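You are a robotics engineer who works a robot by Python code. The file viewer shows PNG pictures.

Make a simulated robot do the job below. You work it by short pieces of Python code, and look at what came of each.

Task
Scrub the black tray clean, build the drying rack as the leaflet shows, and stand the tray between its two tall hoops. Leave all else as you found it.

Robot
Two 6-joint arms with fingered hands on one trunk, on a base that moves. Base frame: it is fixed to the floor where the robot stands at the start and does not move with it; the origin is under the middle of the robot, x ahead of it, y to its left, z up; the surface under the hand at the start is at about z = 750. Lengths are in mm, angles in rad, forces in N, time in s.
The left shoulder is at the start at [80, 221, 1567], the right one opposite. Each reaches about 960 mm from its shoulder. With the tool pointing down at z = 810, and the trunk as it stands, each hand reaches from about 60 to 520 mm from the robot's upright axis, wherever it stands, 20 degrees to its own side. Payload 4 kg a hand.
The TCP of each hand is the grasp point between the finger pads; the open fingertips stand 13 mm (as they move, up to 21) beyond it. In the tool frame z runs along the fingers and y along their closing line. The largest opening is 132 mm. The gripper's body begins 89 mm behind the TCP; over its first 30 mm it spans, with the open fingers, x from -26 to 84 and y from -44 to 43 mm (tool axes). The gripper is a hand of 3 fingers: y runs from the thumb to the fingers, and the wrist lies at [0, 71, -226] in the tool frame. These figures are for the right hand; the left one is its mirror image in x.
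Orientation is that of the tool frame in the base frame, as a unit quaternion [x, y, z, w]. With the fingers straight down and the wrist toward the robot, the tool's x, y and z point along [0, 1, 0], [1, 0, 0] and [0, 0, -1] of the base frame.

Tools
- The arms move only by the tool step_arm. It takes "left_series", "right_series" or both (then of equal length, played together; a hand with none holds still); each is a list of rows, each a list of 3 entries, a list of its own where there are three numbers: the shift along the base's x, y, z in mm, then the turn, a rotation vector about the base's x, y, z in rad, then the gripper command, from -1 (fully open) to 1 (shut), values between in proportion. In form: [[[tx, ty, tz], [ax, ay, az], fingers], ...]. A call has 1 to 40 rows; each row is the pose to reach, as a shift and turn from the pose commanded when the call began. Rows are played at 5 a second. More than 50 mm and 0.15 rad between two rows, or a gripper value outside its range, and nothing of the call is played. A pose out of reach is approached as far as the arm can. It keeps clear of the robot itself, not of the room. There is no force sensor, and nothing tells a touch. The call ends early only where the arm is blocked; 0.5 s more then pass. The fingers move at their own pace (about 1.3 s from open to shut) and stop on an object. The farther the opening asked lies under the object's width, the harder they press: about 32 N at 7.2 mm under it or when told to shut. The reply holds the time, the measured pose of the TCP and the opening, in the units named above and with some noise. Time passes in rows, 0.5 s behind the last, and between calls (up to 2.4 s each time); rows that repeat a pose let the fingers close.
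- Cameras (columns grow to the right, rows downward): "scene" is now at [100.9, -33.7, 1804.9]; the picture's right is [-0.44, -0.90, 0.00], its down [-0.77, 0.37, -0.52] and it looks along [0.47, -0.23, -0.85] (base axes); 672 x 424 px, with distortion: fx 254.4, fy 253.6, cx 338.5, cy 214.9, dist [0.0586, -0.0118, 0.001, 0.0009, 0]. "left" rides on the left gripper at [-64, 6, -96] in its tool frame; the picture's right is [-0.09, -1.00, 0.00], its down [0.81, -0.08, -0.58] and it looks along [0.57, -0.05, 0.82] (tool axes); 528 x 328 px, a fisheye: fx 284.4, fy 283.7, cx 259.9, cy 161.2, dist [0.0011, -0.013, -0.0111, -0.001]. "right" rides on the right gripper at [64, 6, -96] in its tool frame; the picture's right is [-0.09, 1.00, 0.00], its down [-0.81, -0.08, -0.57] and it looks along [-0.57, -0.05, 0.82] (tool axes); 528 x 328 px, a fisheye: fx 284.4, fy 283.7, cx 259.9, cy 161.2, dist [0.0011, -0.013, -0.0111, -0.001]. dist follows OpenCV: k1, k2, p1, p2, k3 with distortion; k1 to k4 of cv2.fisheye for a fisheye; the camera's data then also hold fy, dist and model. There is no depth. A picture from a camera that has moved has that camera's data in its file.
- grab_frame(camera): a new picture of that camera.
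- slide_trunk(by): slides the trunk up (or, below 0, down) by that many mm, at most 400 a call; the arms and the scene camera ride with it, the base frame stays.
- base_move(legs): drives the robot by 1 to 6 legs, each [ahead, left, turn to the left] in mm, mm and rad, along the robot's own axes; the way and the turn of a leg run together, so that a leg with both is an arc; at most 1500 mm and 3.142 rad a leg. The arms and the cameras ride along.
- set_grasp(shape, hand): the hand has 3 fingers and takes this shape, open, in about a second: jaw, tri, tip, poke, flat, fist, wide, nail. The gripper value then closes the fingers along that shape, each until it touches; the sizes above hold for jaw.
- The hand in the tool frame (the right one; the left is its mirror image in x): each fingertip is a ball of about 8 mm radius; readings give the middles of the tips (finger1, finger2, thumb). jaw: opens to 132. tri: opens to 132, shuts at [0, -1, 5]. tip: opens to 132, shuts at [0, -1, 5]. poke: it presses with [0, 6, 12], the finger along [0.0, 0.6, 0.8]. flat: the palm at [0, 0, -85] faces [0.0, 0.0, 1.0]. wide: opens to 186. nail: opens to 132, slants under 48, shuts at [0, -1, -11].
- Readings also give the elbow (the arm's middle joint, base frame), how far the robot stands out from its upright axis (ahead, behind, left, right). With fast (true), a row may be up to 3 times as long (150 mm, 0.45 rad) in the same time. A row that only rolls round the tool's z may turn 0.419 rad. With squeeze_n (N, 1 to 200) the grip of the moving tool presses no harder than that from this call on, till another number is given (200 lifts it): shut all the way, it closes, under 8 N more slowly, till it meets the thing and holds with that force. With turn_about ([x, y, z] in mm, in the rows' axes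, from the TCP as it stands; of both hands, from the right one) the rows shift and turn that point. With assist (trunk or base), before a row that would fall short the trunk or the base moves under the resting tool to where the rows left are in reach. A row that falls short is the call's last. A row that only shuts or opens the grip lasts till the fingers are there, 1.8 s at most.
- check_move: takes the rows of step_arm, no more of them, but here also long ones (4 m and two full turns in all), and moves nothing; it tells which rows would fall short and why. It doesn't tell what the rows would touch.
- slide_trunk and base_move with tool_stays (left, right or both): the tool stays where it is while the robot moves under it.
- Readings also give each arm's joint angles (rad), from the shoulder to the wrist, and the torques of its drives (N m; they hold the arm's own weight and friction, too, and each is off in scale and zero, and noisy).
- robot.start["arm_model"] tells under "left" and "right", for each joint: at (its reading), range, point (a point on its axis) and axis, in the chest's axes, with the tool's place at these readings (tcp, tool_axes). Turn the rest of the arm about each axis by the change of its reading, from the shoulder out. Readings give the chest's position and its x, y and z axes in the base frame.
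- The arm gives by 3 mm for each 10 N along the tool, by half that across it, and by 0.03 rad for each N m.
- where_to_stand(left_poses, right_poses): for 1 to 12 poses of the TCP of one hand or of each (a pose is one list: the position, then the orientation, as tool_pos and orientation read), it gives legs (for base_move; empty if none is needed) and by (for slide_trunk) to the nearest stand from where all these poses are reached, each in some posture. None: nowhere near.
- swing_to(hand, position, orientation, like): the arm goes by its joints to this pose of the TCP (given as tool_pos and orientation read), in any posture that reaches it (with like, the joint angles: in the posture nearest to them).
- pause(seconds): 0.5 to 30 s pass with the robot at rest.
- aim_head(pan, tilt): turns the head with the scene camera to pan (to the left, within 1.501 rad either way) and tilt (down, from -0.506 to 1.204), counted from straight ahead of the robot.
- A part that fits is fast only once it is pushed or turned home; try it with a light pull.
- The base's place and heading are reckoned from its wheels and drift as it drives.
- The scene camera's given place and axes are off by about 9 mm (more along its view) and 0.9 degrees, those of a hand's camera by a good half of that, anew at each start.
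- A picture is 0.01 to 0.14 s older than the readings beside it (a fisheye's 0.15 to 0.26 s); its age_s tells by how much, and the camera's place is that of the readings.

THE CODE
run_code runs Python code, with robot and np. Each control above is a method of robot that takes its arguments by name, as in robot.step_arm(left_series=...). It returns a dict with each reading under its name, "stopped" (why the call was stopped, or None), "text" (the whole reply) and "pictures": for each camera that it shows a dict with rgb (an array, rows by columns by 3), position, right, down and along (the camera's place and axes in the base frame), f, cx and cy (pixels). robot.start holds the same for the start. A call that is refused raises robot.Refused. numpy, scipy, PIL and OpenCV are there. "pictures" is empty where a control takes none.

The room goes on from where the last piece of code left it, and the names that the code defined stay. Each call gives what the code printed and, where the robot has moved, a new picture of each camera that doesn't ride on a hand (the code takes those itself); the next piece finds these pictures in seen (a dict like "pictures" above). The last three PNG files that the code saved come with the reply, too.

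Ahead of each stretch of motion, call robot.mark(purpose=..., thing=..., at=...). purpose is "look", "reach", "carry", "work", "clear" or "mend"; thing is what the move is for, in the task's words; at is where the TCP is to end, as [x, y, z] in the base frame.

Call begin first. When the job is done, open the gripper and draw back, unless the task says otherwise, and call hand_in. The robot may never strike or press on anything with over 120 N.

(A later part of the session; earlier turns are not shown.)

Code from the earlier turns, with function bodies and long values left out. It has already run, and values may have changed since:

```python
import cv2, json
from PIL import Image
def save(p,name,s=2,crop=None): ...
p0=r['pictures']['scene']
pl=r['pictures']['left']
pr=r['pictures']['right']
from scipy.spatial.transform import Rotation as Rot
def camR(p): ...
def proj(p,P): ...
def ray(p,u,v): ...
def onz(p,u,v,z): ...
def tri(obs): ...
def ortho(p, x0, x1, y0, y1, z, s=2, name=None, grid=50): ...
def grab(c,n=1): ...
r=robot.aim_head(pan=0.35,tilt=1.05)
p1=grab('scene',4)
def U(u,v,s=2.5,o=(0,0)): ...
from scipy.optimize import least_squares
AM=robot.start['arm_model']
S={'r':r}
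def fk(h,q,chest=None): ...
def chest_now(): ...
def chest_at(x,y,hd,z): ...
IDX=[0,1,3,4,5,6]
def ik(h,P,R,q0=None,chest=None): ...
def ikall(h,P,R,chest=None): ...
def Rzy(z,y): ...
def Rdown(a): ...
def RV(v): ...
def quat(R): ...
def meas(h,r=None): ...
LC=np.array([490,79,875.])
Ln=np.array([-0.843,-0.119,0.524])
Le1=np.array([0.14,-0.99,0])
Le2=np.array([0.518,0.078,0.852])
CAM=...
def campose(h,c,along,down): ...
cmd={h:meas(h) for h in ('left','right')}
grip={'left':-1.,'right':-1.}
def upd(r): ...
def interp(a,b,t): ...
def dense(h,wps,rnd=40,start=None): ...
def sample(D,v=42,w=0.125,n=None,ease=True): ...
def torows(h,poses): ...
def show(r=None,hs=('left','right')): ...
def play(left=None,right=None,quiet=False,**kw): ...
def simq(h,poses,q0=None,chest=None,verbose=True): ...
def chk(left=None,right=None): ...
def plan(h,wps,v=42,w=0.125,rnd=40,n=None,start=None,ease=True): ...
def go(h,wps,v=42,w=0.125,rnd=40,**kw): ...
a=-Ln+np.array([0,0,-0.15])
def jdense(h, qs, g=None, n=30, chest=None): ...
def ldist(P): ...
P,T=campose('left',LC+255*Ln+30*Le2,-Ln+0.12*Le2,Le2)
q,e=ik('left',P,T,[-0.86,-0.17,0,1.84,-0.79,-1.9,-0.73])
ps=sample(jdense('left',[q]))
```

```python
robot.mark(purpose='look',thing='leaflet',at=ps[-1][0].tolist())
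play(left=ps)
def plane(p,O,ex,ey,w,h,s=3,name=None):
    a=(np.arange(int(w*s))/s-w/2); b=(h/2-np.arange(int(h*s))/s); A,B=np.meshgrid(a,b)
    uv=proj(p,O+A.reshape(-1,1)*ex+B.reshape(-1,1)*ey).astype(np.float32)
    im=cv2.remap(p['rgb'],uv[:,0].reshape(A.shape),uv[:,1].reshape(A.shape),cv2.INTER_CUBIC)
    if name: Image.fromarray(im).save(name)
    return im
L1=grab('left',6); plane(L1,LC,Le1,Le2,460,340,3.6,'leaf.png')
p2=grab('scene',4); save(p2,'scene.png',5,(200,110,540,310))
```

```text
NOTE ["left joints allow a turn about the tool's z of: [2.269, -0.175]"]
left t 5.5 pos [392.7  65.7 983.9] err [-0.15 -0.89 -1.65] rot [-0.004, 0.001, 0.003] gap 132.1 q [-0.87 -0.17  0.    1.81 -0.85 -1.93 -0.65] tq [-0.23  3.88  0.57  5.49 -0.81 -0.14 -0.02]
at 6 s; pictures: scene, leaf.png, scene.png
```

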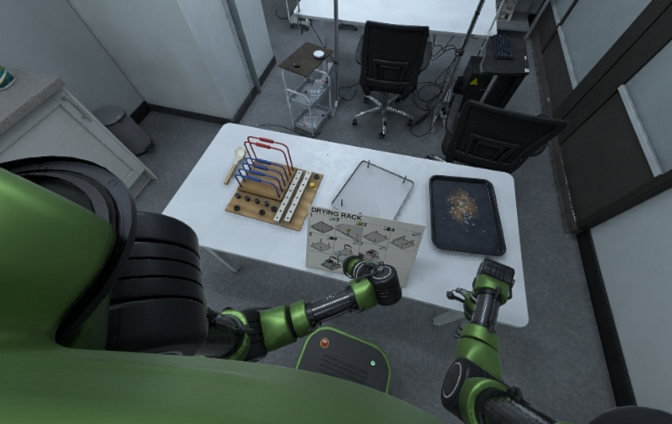

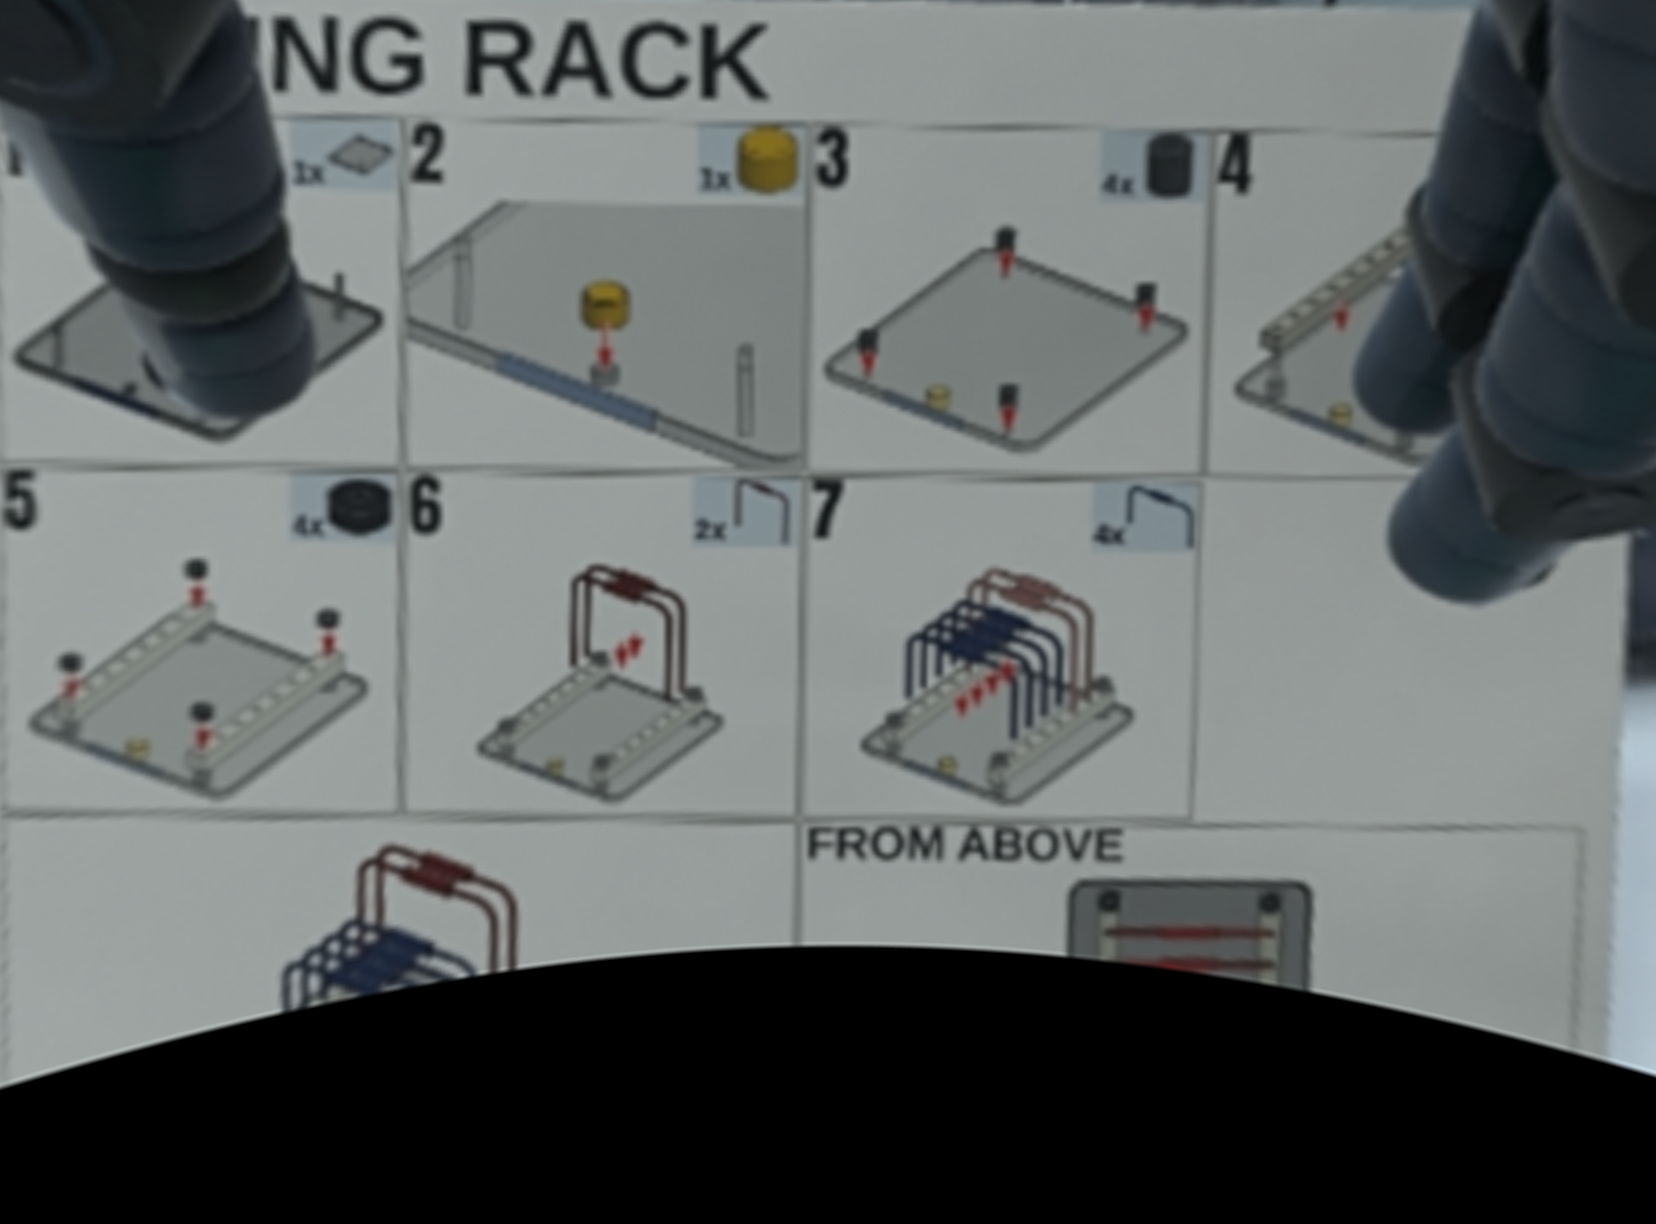

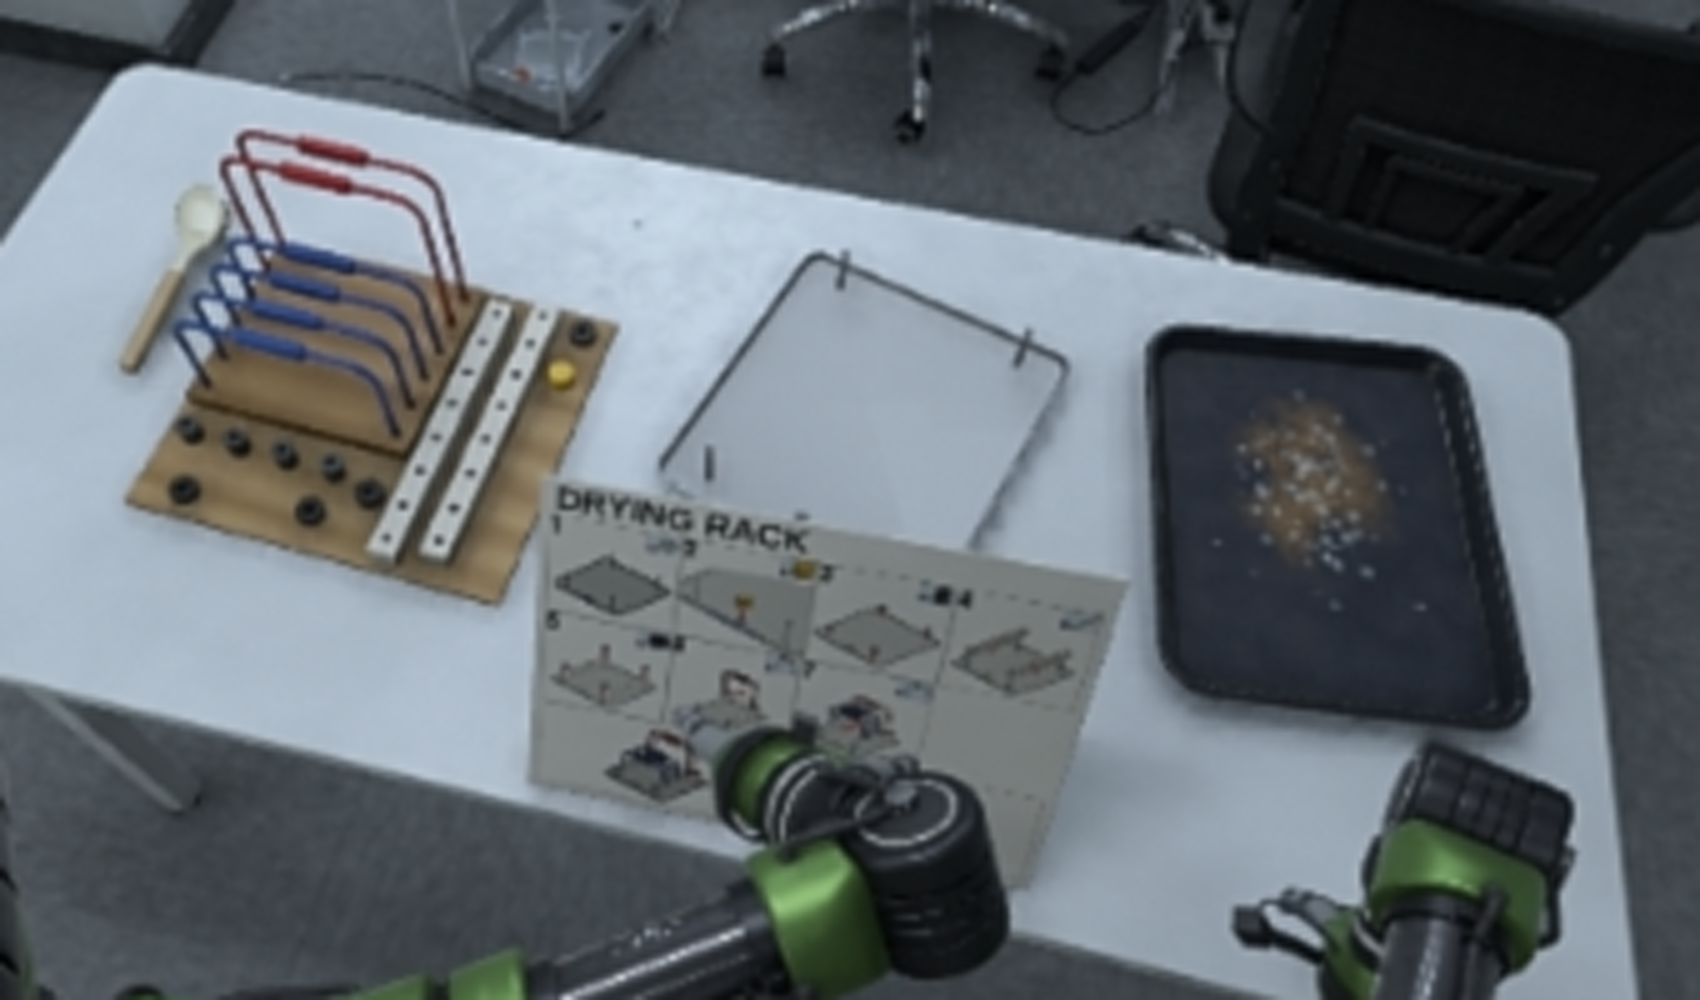

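```python
L1=grab('left',12)
def sharp(im,s=2.5,a=1.2):
    f=im.astype(np.float32); return np.clip(f+a*(f-cv2.GaussianBlur(f,(0,0),s)),0,255).astype(np.uint8)
def gam(im,g=0.7,k=1.0): return np.clip(255*(im/255.*k)**g,0,255).astype(np.uint8)
im=plane(L1,LC+40*Le2-60*Le1,Le1,Le2,340,210,5); Image.fromarray(gam(sharp(im,5),0.8,1.3)).save('a.png')
im=plane(pl,LC-90*Le2-30*Le1,Le1,Le2,400,150,4); Image.fromarray(gam(sharp(im,4,.6),0.8,1.3)).save('b.png')
im=plane(p2,LC,Le1,Le2,460,330,3); Image.fromarray(gam(sharp(im,8,.8),0.8,1.3)).save('c.png')
```

```text
at 6 s; pictures: a.png, b.png, c.png
```

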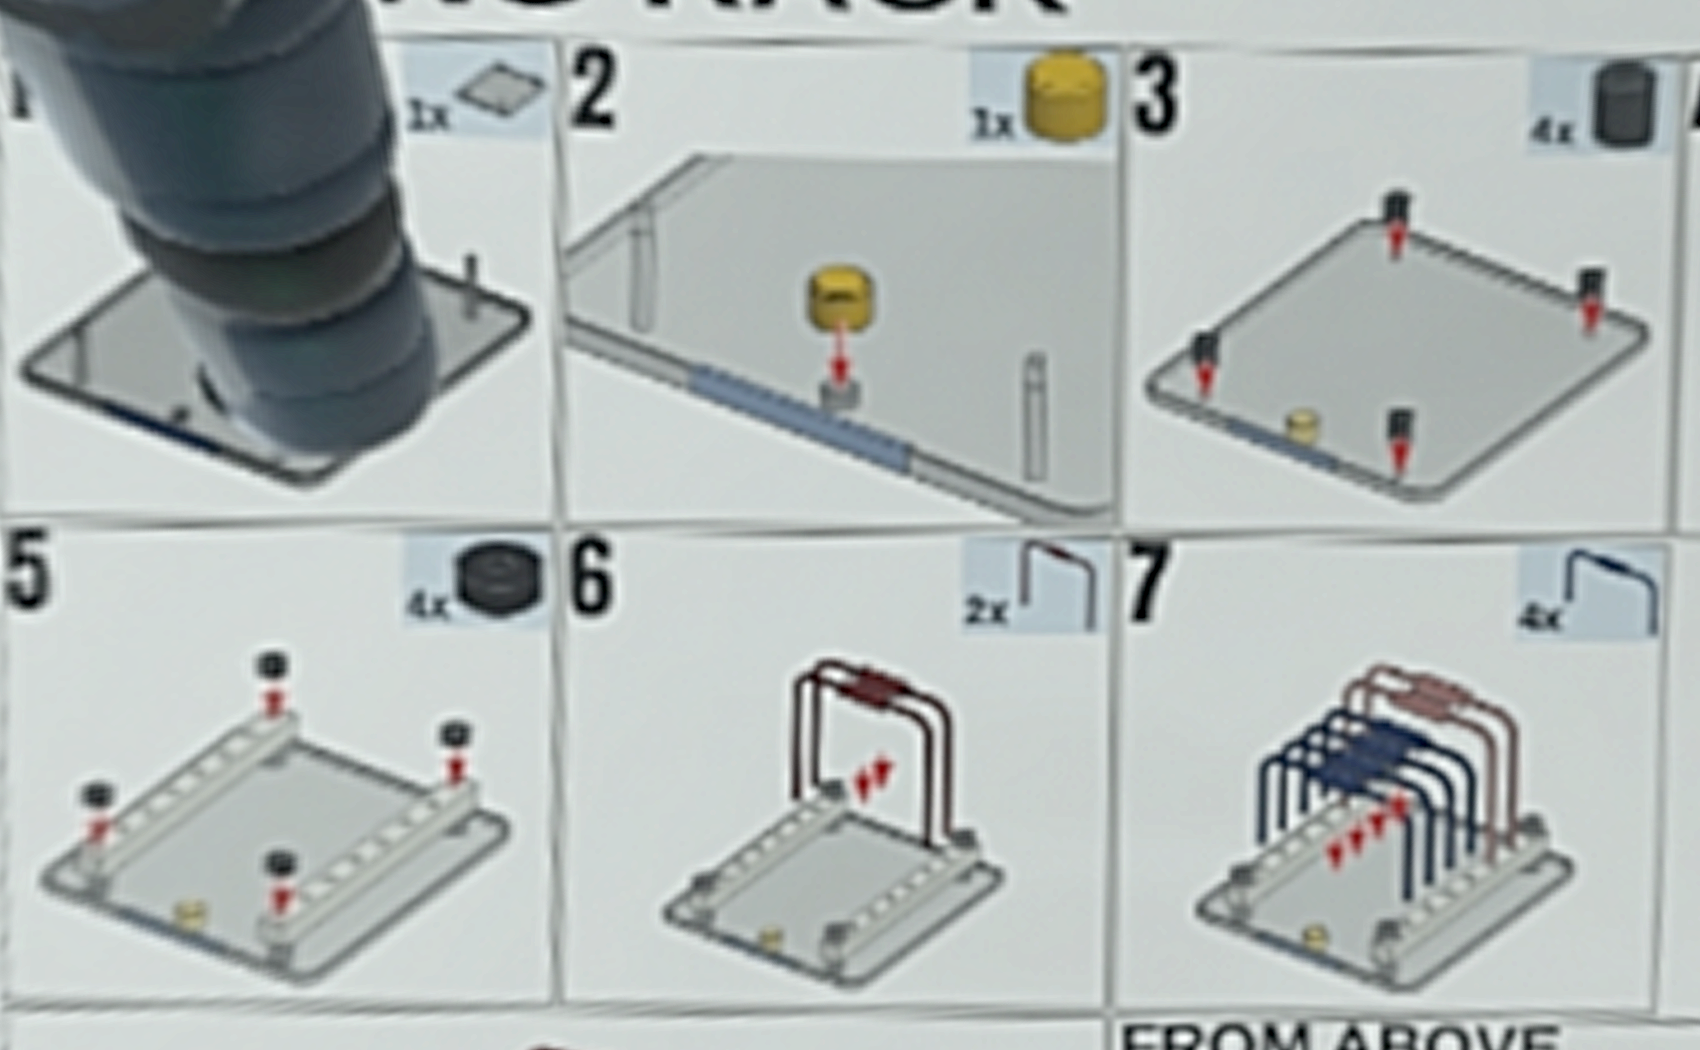

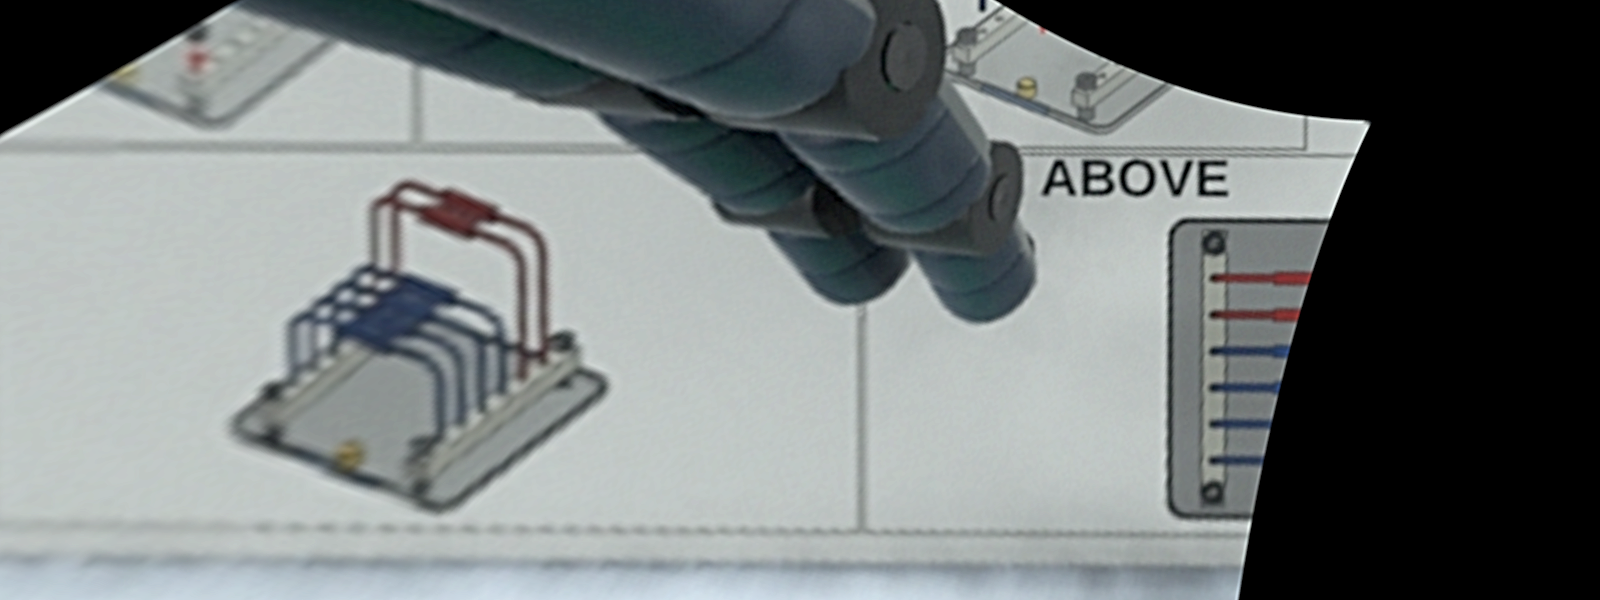

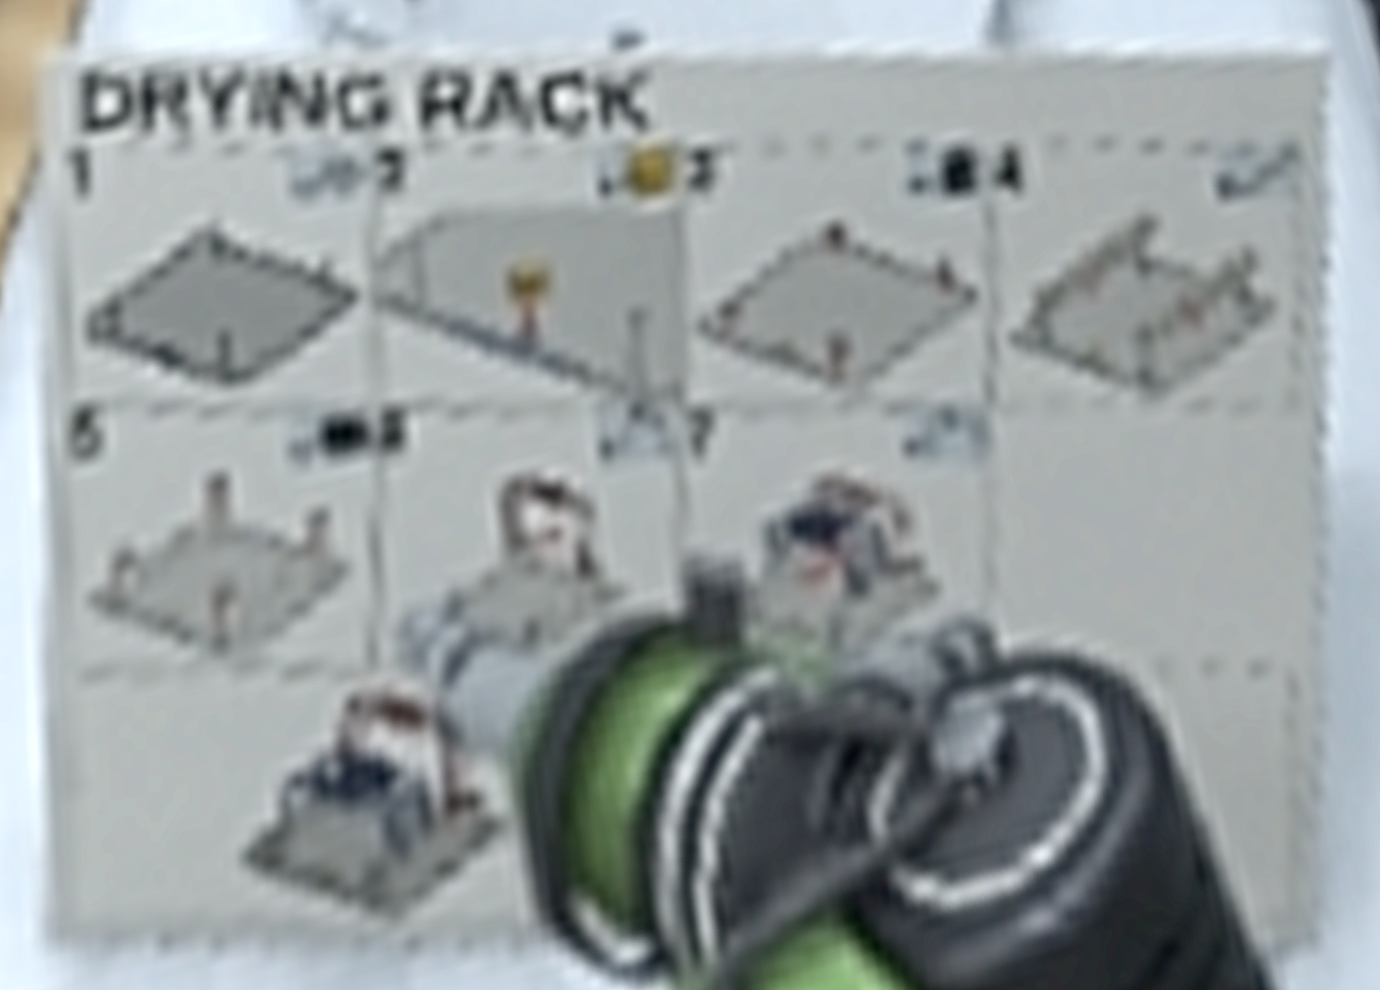

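```python
ortho(p2,-400,2600,-1500,2200,0,0.42,'a.png',grid=200)
ortho(p2,300,1300,-650,1150,750,0.92,'b.png',grid=100)
print('estop',tri([(pl,*U(835,152)),(p1,*U(812,857)),(p0,*U(764,950))]))
print('column',[np.round(onz(pl,*U(u,v),z)) for u,v in [(1020,185),(1065,0)] for z in (230,280)])
print('left foot',tri([(pl,*U(585,517)),(p1,*U(595,675)),(p0,*U(410,1018))]))
print('right foot',tri([(p1,*U(1087,808)),(p0,*U(925,697))]), onz(p1,*U(1087,808),20), onz(p1,*U(1160,780),20))
print('shelf leg',onz(pr,*U(545,468),0))
```

```text
estop (array([157.51, 123.37, 304.41]), [[0.2, -0.5], [0.1, 0.9], [-0.9, -0.5]])
column [array([-91., 139., 230.]), array([-60., 127., 280.]), array([-93., -86., 230.]), array([-63., -82., 280.])]
left foot (array([387.57, 880.62,  34.03]), [[-2.0, 0.5], [1.0, 0.6], [-1.0, 2.2]])
right foot (array([ 572.6 , -539.09, -212.75]), [[-0.0, 0.5], [-0.2, -0.3]]) [ 521.02 -473.92   20.  ] [ 655.67 -638.63   20.  ]
shelf leg [  128.85 -1032.65    -0.  ]
at 6 s; pictures: a.png, b.png
```

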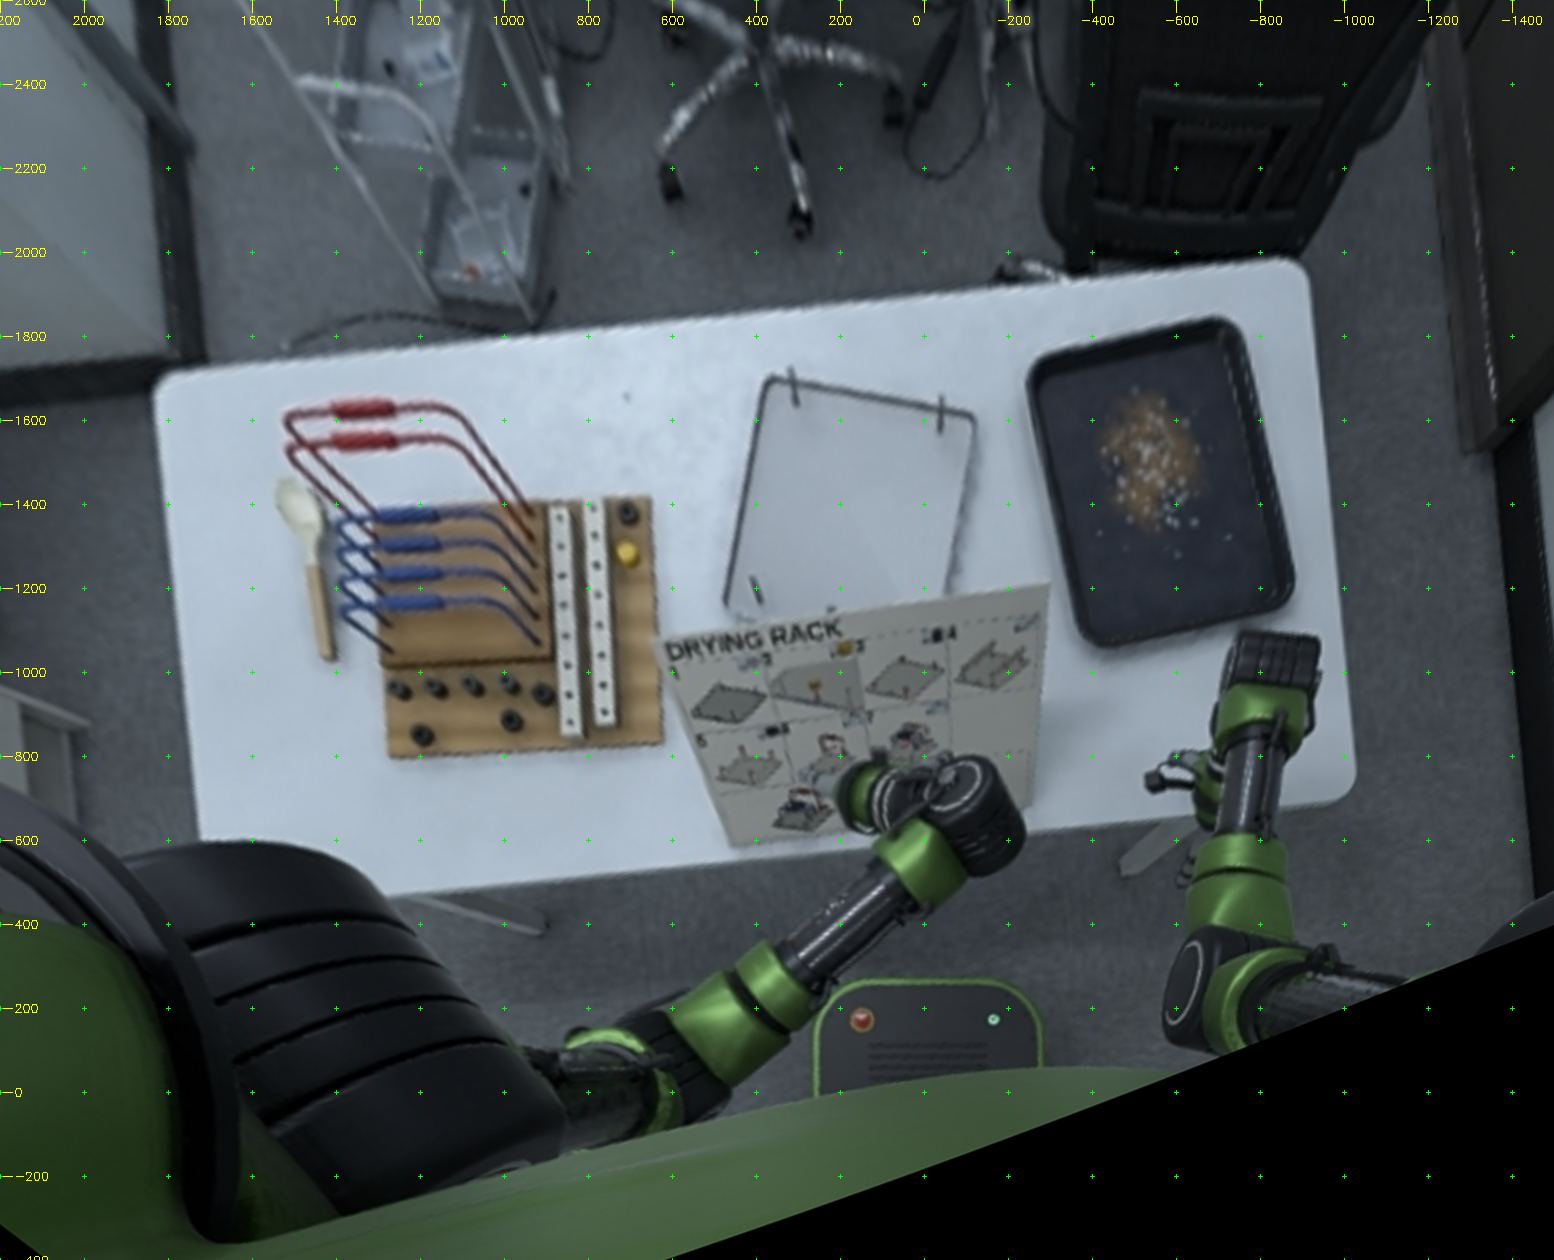

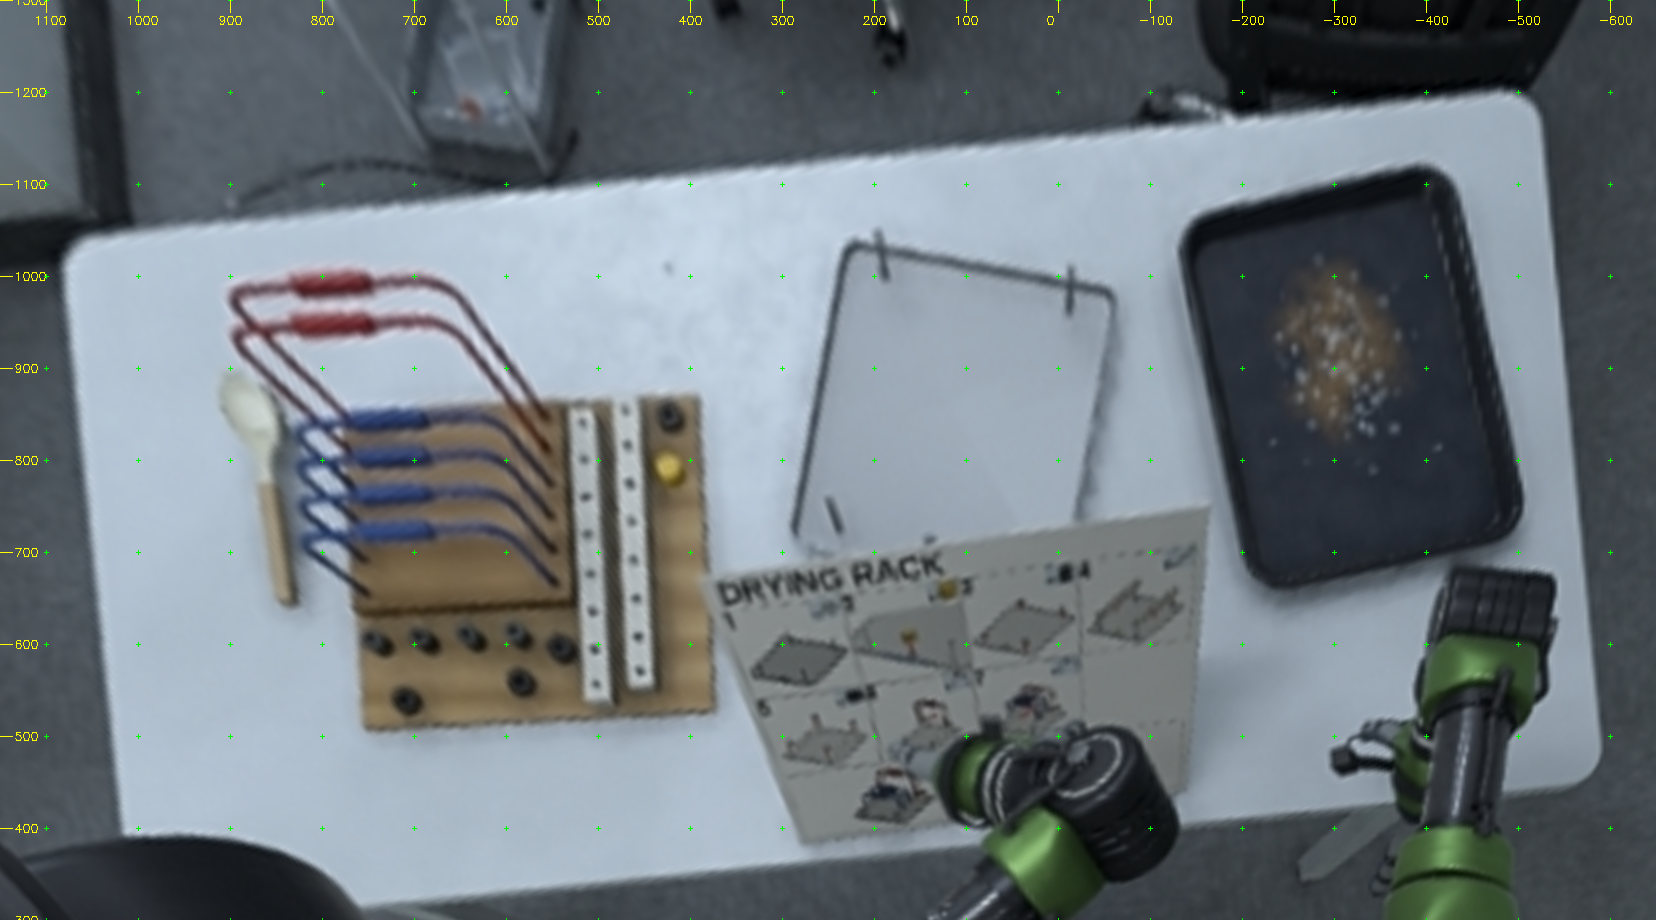

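```python
print('fk vs reading',fk('left',S['r']['left_joint angles'])[0]-meas('left')[0])
LF=dict(C=np.array([490,79,878.]))
def ldist(P):
    d=np.atleast_2d(P)-LF['C']; a=np.clip(d@Le1,-215,215); b=np.clip(d@Le2,-152,152)
    return np.linalg.norm(d-a[:,None]*Le1-b[:,None]*Le2,axis=1)
def spheres(h,q,chest=None,g=-1):
    P,R,J=fk(h,q,chest); sx=-1 if h=='left' else 1; out=[]
    def seg(a,b,r,n=6):
        for t in np.linspace(0,1,n): out.append(np.r_[a+(b-a)*t,r])
    seg(J[1],J[3],68); seg(J[3],J[4],62,3); seg(J[4],J[5],45); out.append(np.r_[J[5],62]); seg(J[5],J[6],48,3)
    T=lambda x:P+R@np.array(x,float)
    seg(J[6],T([0,0,-115]),48,3); seg(T([30*sx,6,-120]),T([68*sx,6,-102]),24,3)
    o=9+66*(1-g)/2
    seg(T([0,35,-100]),T([0,max(o,38),-45]),26,3); seg(T([0,max(o,38),-45]),T([0,o,-8]),21,3)
    seg(T([0,-35,-100]),T([0,-max(o,38),-45]),18,3); seg(T([0,-max(o,38),-45]),T([0,-o,2]),11,3)
    return np.array(out)
BOX={'red':([780,535,750],[850,765,975]),'blue':([630,535,750],[790,765,885])}
def clear(h,q,chest=None,g=-1):
    s=spheres(h,q,chest,g); d={'leaf':(ldist(s[:,:3])-s[:,3]).min()}
    for k,(a,b) in BOX.items():
        d[k]=(np.linalg.norm(s[:,:3]-np.clip(s[:,:3],a,b),axis=1)-s[:,3]).min()
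    return d
def pathclear(h,poses,q0=None,chest=None):
    qs=simq(h,poses,q0,chest); ds=[clear(h,q,chest,p[2]) for q,p in zip(qs,poses)]
    print('  clear',{k:int(min(d[k] for d in ds)) for k in ds[0]}); return qs
def Rtilt(a,tilt,dirn):  # tool down, y heading a, then fingers swung by tilt toward heading dirn
    return RV(tilt*np.array([np.sin(dirn),-np.cos(dirn),0]))@Rdown(a)
ST=(300,440,0.1); ch=chest_at(*ST,1567)
# left above the brush at the new stand
Pw=np.array([700,835,1030.]); Rw=Rtilt(-np.pi/2+0.15,0.25,0.15)
for q in ikall('left',Pw,Rw,ch): print('L',q,clear('left',q,ch))
Pw=np.array([690,835,1030.]); Rw=Rtilt(-np.pi/2+0.15,0.45,0.15)
for q in ikall('left',Pw,Rw,ch): print('L',q,clear('left',q,ch))
for q in ikall('left',np.array([790,850,785.]),Rdown(-np.pi/2+0.15),chest_at(*ST,1500)): print('grasp',q,clear('left',q,chest_at(*ST,1500),0))
for q in ([0.3,0.15,0,1.9,-0.166,-1.9,-0.25],[0.45,0.2,0,1.85,-0.166,-1.9,-0.25],[0.45,0.0,0,2.1,-0.166,-1.9,-0.25]):
    print(fk('right',q)[0],fk('right',q)[1][:,2],clear('right',q,ch),clear('right',q,chest_at(*ST,1480)))
im=np.ascontiguousarray(pl['rgb'].copy())
for z in range(300,900,50):
    u,v=proj(pl,[-50,122,z])[0]; cv2.circle(im,(int(u),int(v)),2,(255,0,0),-1)
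save(im,'a.png',2)
```

```text
fk vs reading [-0.95  0.66  0.58]
L [ 0.19 -0.19  0.    2.04 -0.66 -1.51 -1.69] {'leaf': np.float64(376.32804726688425), 'red': np.float64(73.56834583946825), 'blue': np.float64(131.75130731527406)}
L [ 0.19 -0.19  0.    2.04  2.48  1.51  1.45] {'leaf': np.float64(376.2912376195934), 'red': np.float64(73.56834583946873), 'blue': np.float64(131.75130731527452)}
L [ 0.23 -0.34  0.    2.11 -0.64 -1.28 -1.55] {'leaf': np.float64(378.5939063950578), 'red': np.float64(82.10926570215936), 'blue': np.float64(131.20357293006123)}
L [ 0.23 -0.34  0.    2.11  2.5   1.28  1.59] {'leaf': np.float64(378.57210144641857), 'red': np.float64(82.10926570215915), 'blue': np.float64(131.20357293006236)}
grasp [ 0.15  0.27  0.    1.   -0.73 -1.28 -1.45] {'leaf': np.float64(357.4978537186706), 'red': np.float64(-23.33933898717661), 'blue': np.float64(17.922244049670546)}
grasp [0.15 0.27 0.   0.99 2.41 1.28 1.7 ] {'leaf': np.float64(357.4730198947216), 'red': np.float64(-23.27251963017001), 'blue': np.float64(17.922244049682718)}
[ 586.1  -394.24 1123.18] [ 0.7  -0.21 -0.68] {'leaf': np.float64(133.88897139515487), 'red': np.float64(380.8309060734301), 'blue': np.float64(404.3317882689241)} {'leaf': np.float64(52.07075930762328), 'red': np.float64(343.3115907119825), 'blue': np.float64(350.85493035063496)}
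[ 570.77 -475.71 1128.31] [ 0.66 -0.32 -0.68] {'leaf': np.float64(136.49099313979863), 'red': np.float64(422.6400236299795), 'blue': np.float64(418.065488729354)} {'leaf': np.float64(52.73230612309082), 'red': np.float64(384.11352520922617), 'blue': np.float64(365.24783530931154)}
[ 507.41 -445.11 1135.41] [ 0.69 -0.33 -0.64] {'leaf': np.float64(142.46976063304567), 'red': np.float64(426.45873776761175), 'blue': np.float64(412.7783070057512)} {'leaf': np.float64(58.86145863928658), 'red': np.float64(390.2496830988541), 'blue': np.float64(362.37927771072026)}
at 6 s; pictures: a.png
```

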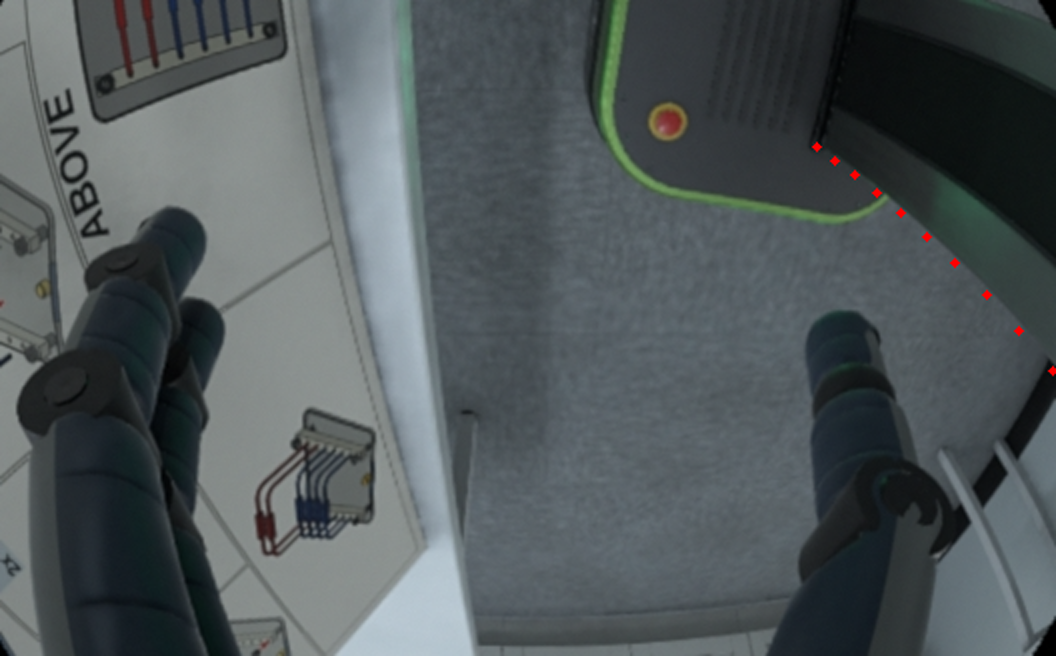

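```python
qL=[0.19,-0.19,0,2.04,-0.66,-1.51,-1.69]; qR=[0.35,0.05,0,1.95,-0.166,-1.9,-0.25]
def basecheck(a,b,qL,qR,z=1567):
    m={}
    for t in np.linspace(0,1,21):
        s=np.array(a)+(np.array(b)-np.array(a))*t; c=chest_at(*s,z)
        for h,q in (('left',qL),('right',qR)):
            for k,v in clear(h,q,c).items(): m[h+k]=int(min(m.get(h+k,1e9),v))
    print('base path clear',m)
basecheck((0,0,0),ST,qL,qR)
a=sample(jdense('left',[qL])); b=sample(jdense('right',[qR]),n=len(a))
pathclear('left',a); pathclear('right',b); r=chk(left=a,right=b)
def both(dl,dr,v=42,w=.125):
    n=max(len(sample(dl,v,w)),len(sample(dr,v,w))); return dict(left=sample(dl,v,w,n),right=sample(dr,v,w,n))
def resync():
    for h in cmd: cmd[h]=meas(h)
def drive(x,y,hd,**kw):
    x0,y0,h0=S['r']['robot x, y, heading']; dh=hd-h0
    d=RV([0,0,-h0])@np.array([x-x0,y-y0,0])
    if abs(dh)>1e-6:
        M=np.array([[np.sin(dh),-(1-np.cos(dh))],[1-np.cos(dh),np.sin(dh)]])/dh; d=np.linalg.solve(M,d[:2])
    r=upd(robot.base_move(legs=[[float(d[0]),float(d[1]),float(dh)]],**kw)); resync()
    print('base',r['robot x, y, heading'],r['stopped'],'t',r['t'],'chest',r['chest position']); return r
def trunk(z,**kw):
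    r=upd(robot.slide_trunk(by=float(z-S['r']['chest position'][2]),**kw)); resync(); print('chest',r['chest position'],r['stopped']); return r
```

```text
base path clear {'leftleaf': 59, 'leftred': 73, 'leftblue': 133, 'rightleaf': 61, 'rightred': 379, 'rightblue': 407}
left rows 9 worst err 0.0 max jump 0.16 end [ 0.19 -0.19  0.    2.04 -0.66 -1.51 -1.69] min [-0.77 -0.19  0.    1.84 -0.84 -1.9  -1.69] max [ 0.19 -0.18  0.    2.04 -0.66 -1.51 -0.75]
  clear {'leaf': 67, 'red': 359, 'blue': 258}
right rows 9 worst err 1.2 max jump 0.09 end [ 0.35  0.05  0.    1.95 -0.17 -1.9  -0.25] min [ 0.25  0.05  0.    1.33 -0.17 -2.   -0.26] max [ 0.35  0.05  0.    1.95 -0.17 -1.9  -0.25]
  clear {'leaf': 163, 'red': 846, 'blue': 796}
every row is in reach
left fingertips at the last pose, as now bent (base frame): [[426.0, 278.0, 1023.0], [449.0, 280.0, 1029.0], [429.0, 428.0, 1027.0]]
right fingertips at the last pose, as now bent (base frame): [[596.0, -394.0, 1139.0], [592.0, -418.0, 1143.0], [485.0, -405.0, 1040.0]]
at 6 s; pictures: scene
```

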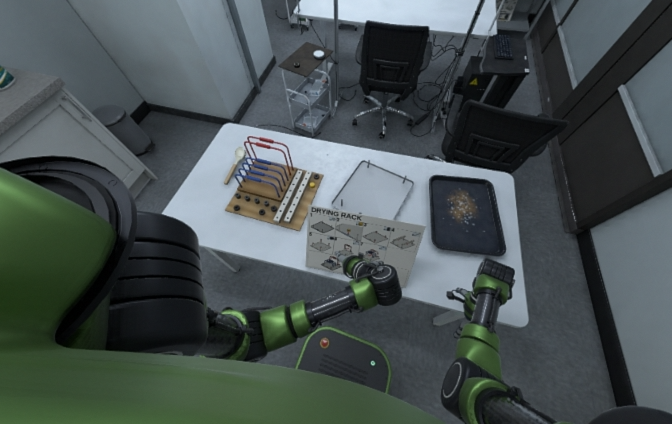

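```python
qR=[0.35,0.05,0,2.03,-0.166,-1.9,-0.25]
robot.mark(purpose='reach',thing='brush',at=[700,835,1030])
play(**both(jdense('left',[qL]),jdense('right',[qR])))
L2=grab('left',4); R2=grab('right',4)
drive(*ST)
p3=grab('scene',6); L3=grab('left',6); R3=grab('right',6)
save(p3,'scene.png',2.5); save(L3,'left.png',3); save(R3,'right.png',3)
```

```text
NOTE ["left joints allow a turn about the tool's z of: [1.047, -0.698]", "right joints allow a turn about the tool's z of: [3.142, -2.618]"]
left t 8.8 pos [ 431.7  353.7 1030.6] err [-1.34  0.82 -0.61] rot [-0.001, 0.001, 0.004] gap 132.1 q [ 0.2  -0.2   0.    2.04 -0.66 -1.51 -1.69] tq [-0.27  4.12  0.57  5.44 -0.56  0.29 -0.02]
right t 8.8 pos [ 544.4 -404.7 1127.7] err [ 0.27  2.67 -1.21] rot [-0.002, -0.001, 0.003] gap 131.8 q [ 0.34  0.04  0.    2.04 -0.17 -1.9  -0.24] tq [-1.63  9.5   0.58  8.12 -0.2   0.27  0.03]
base [307.3, 448.0, 0.09] None t 12.1 chest [310.1, 445.6, 1566.8]
at 12 s; pictures: scene, scene.png, left.png, right.png
```

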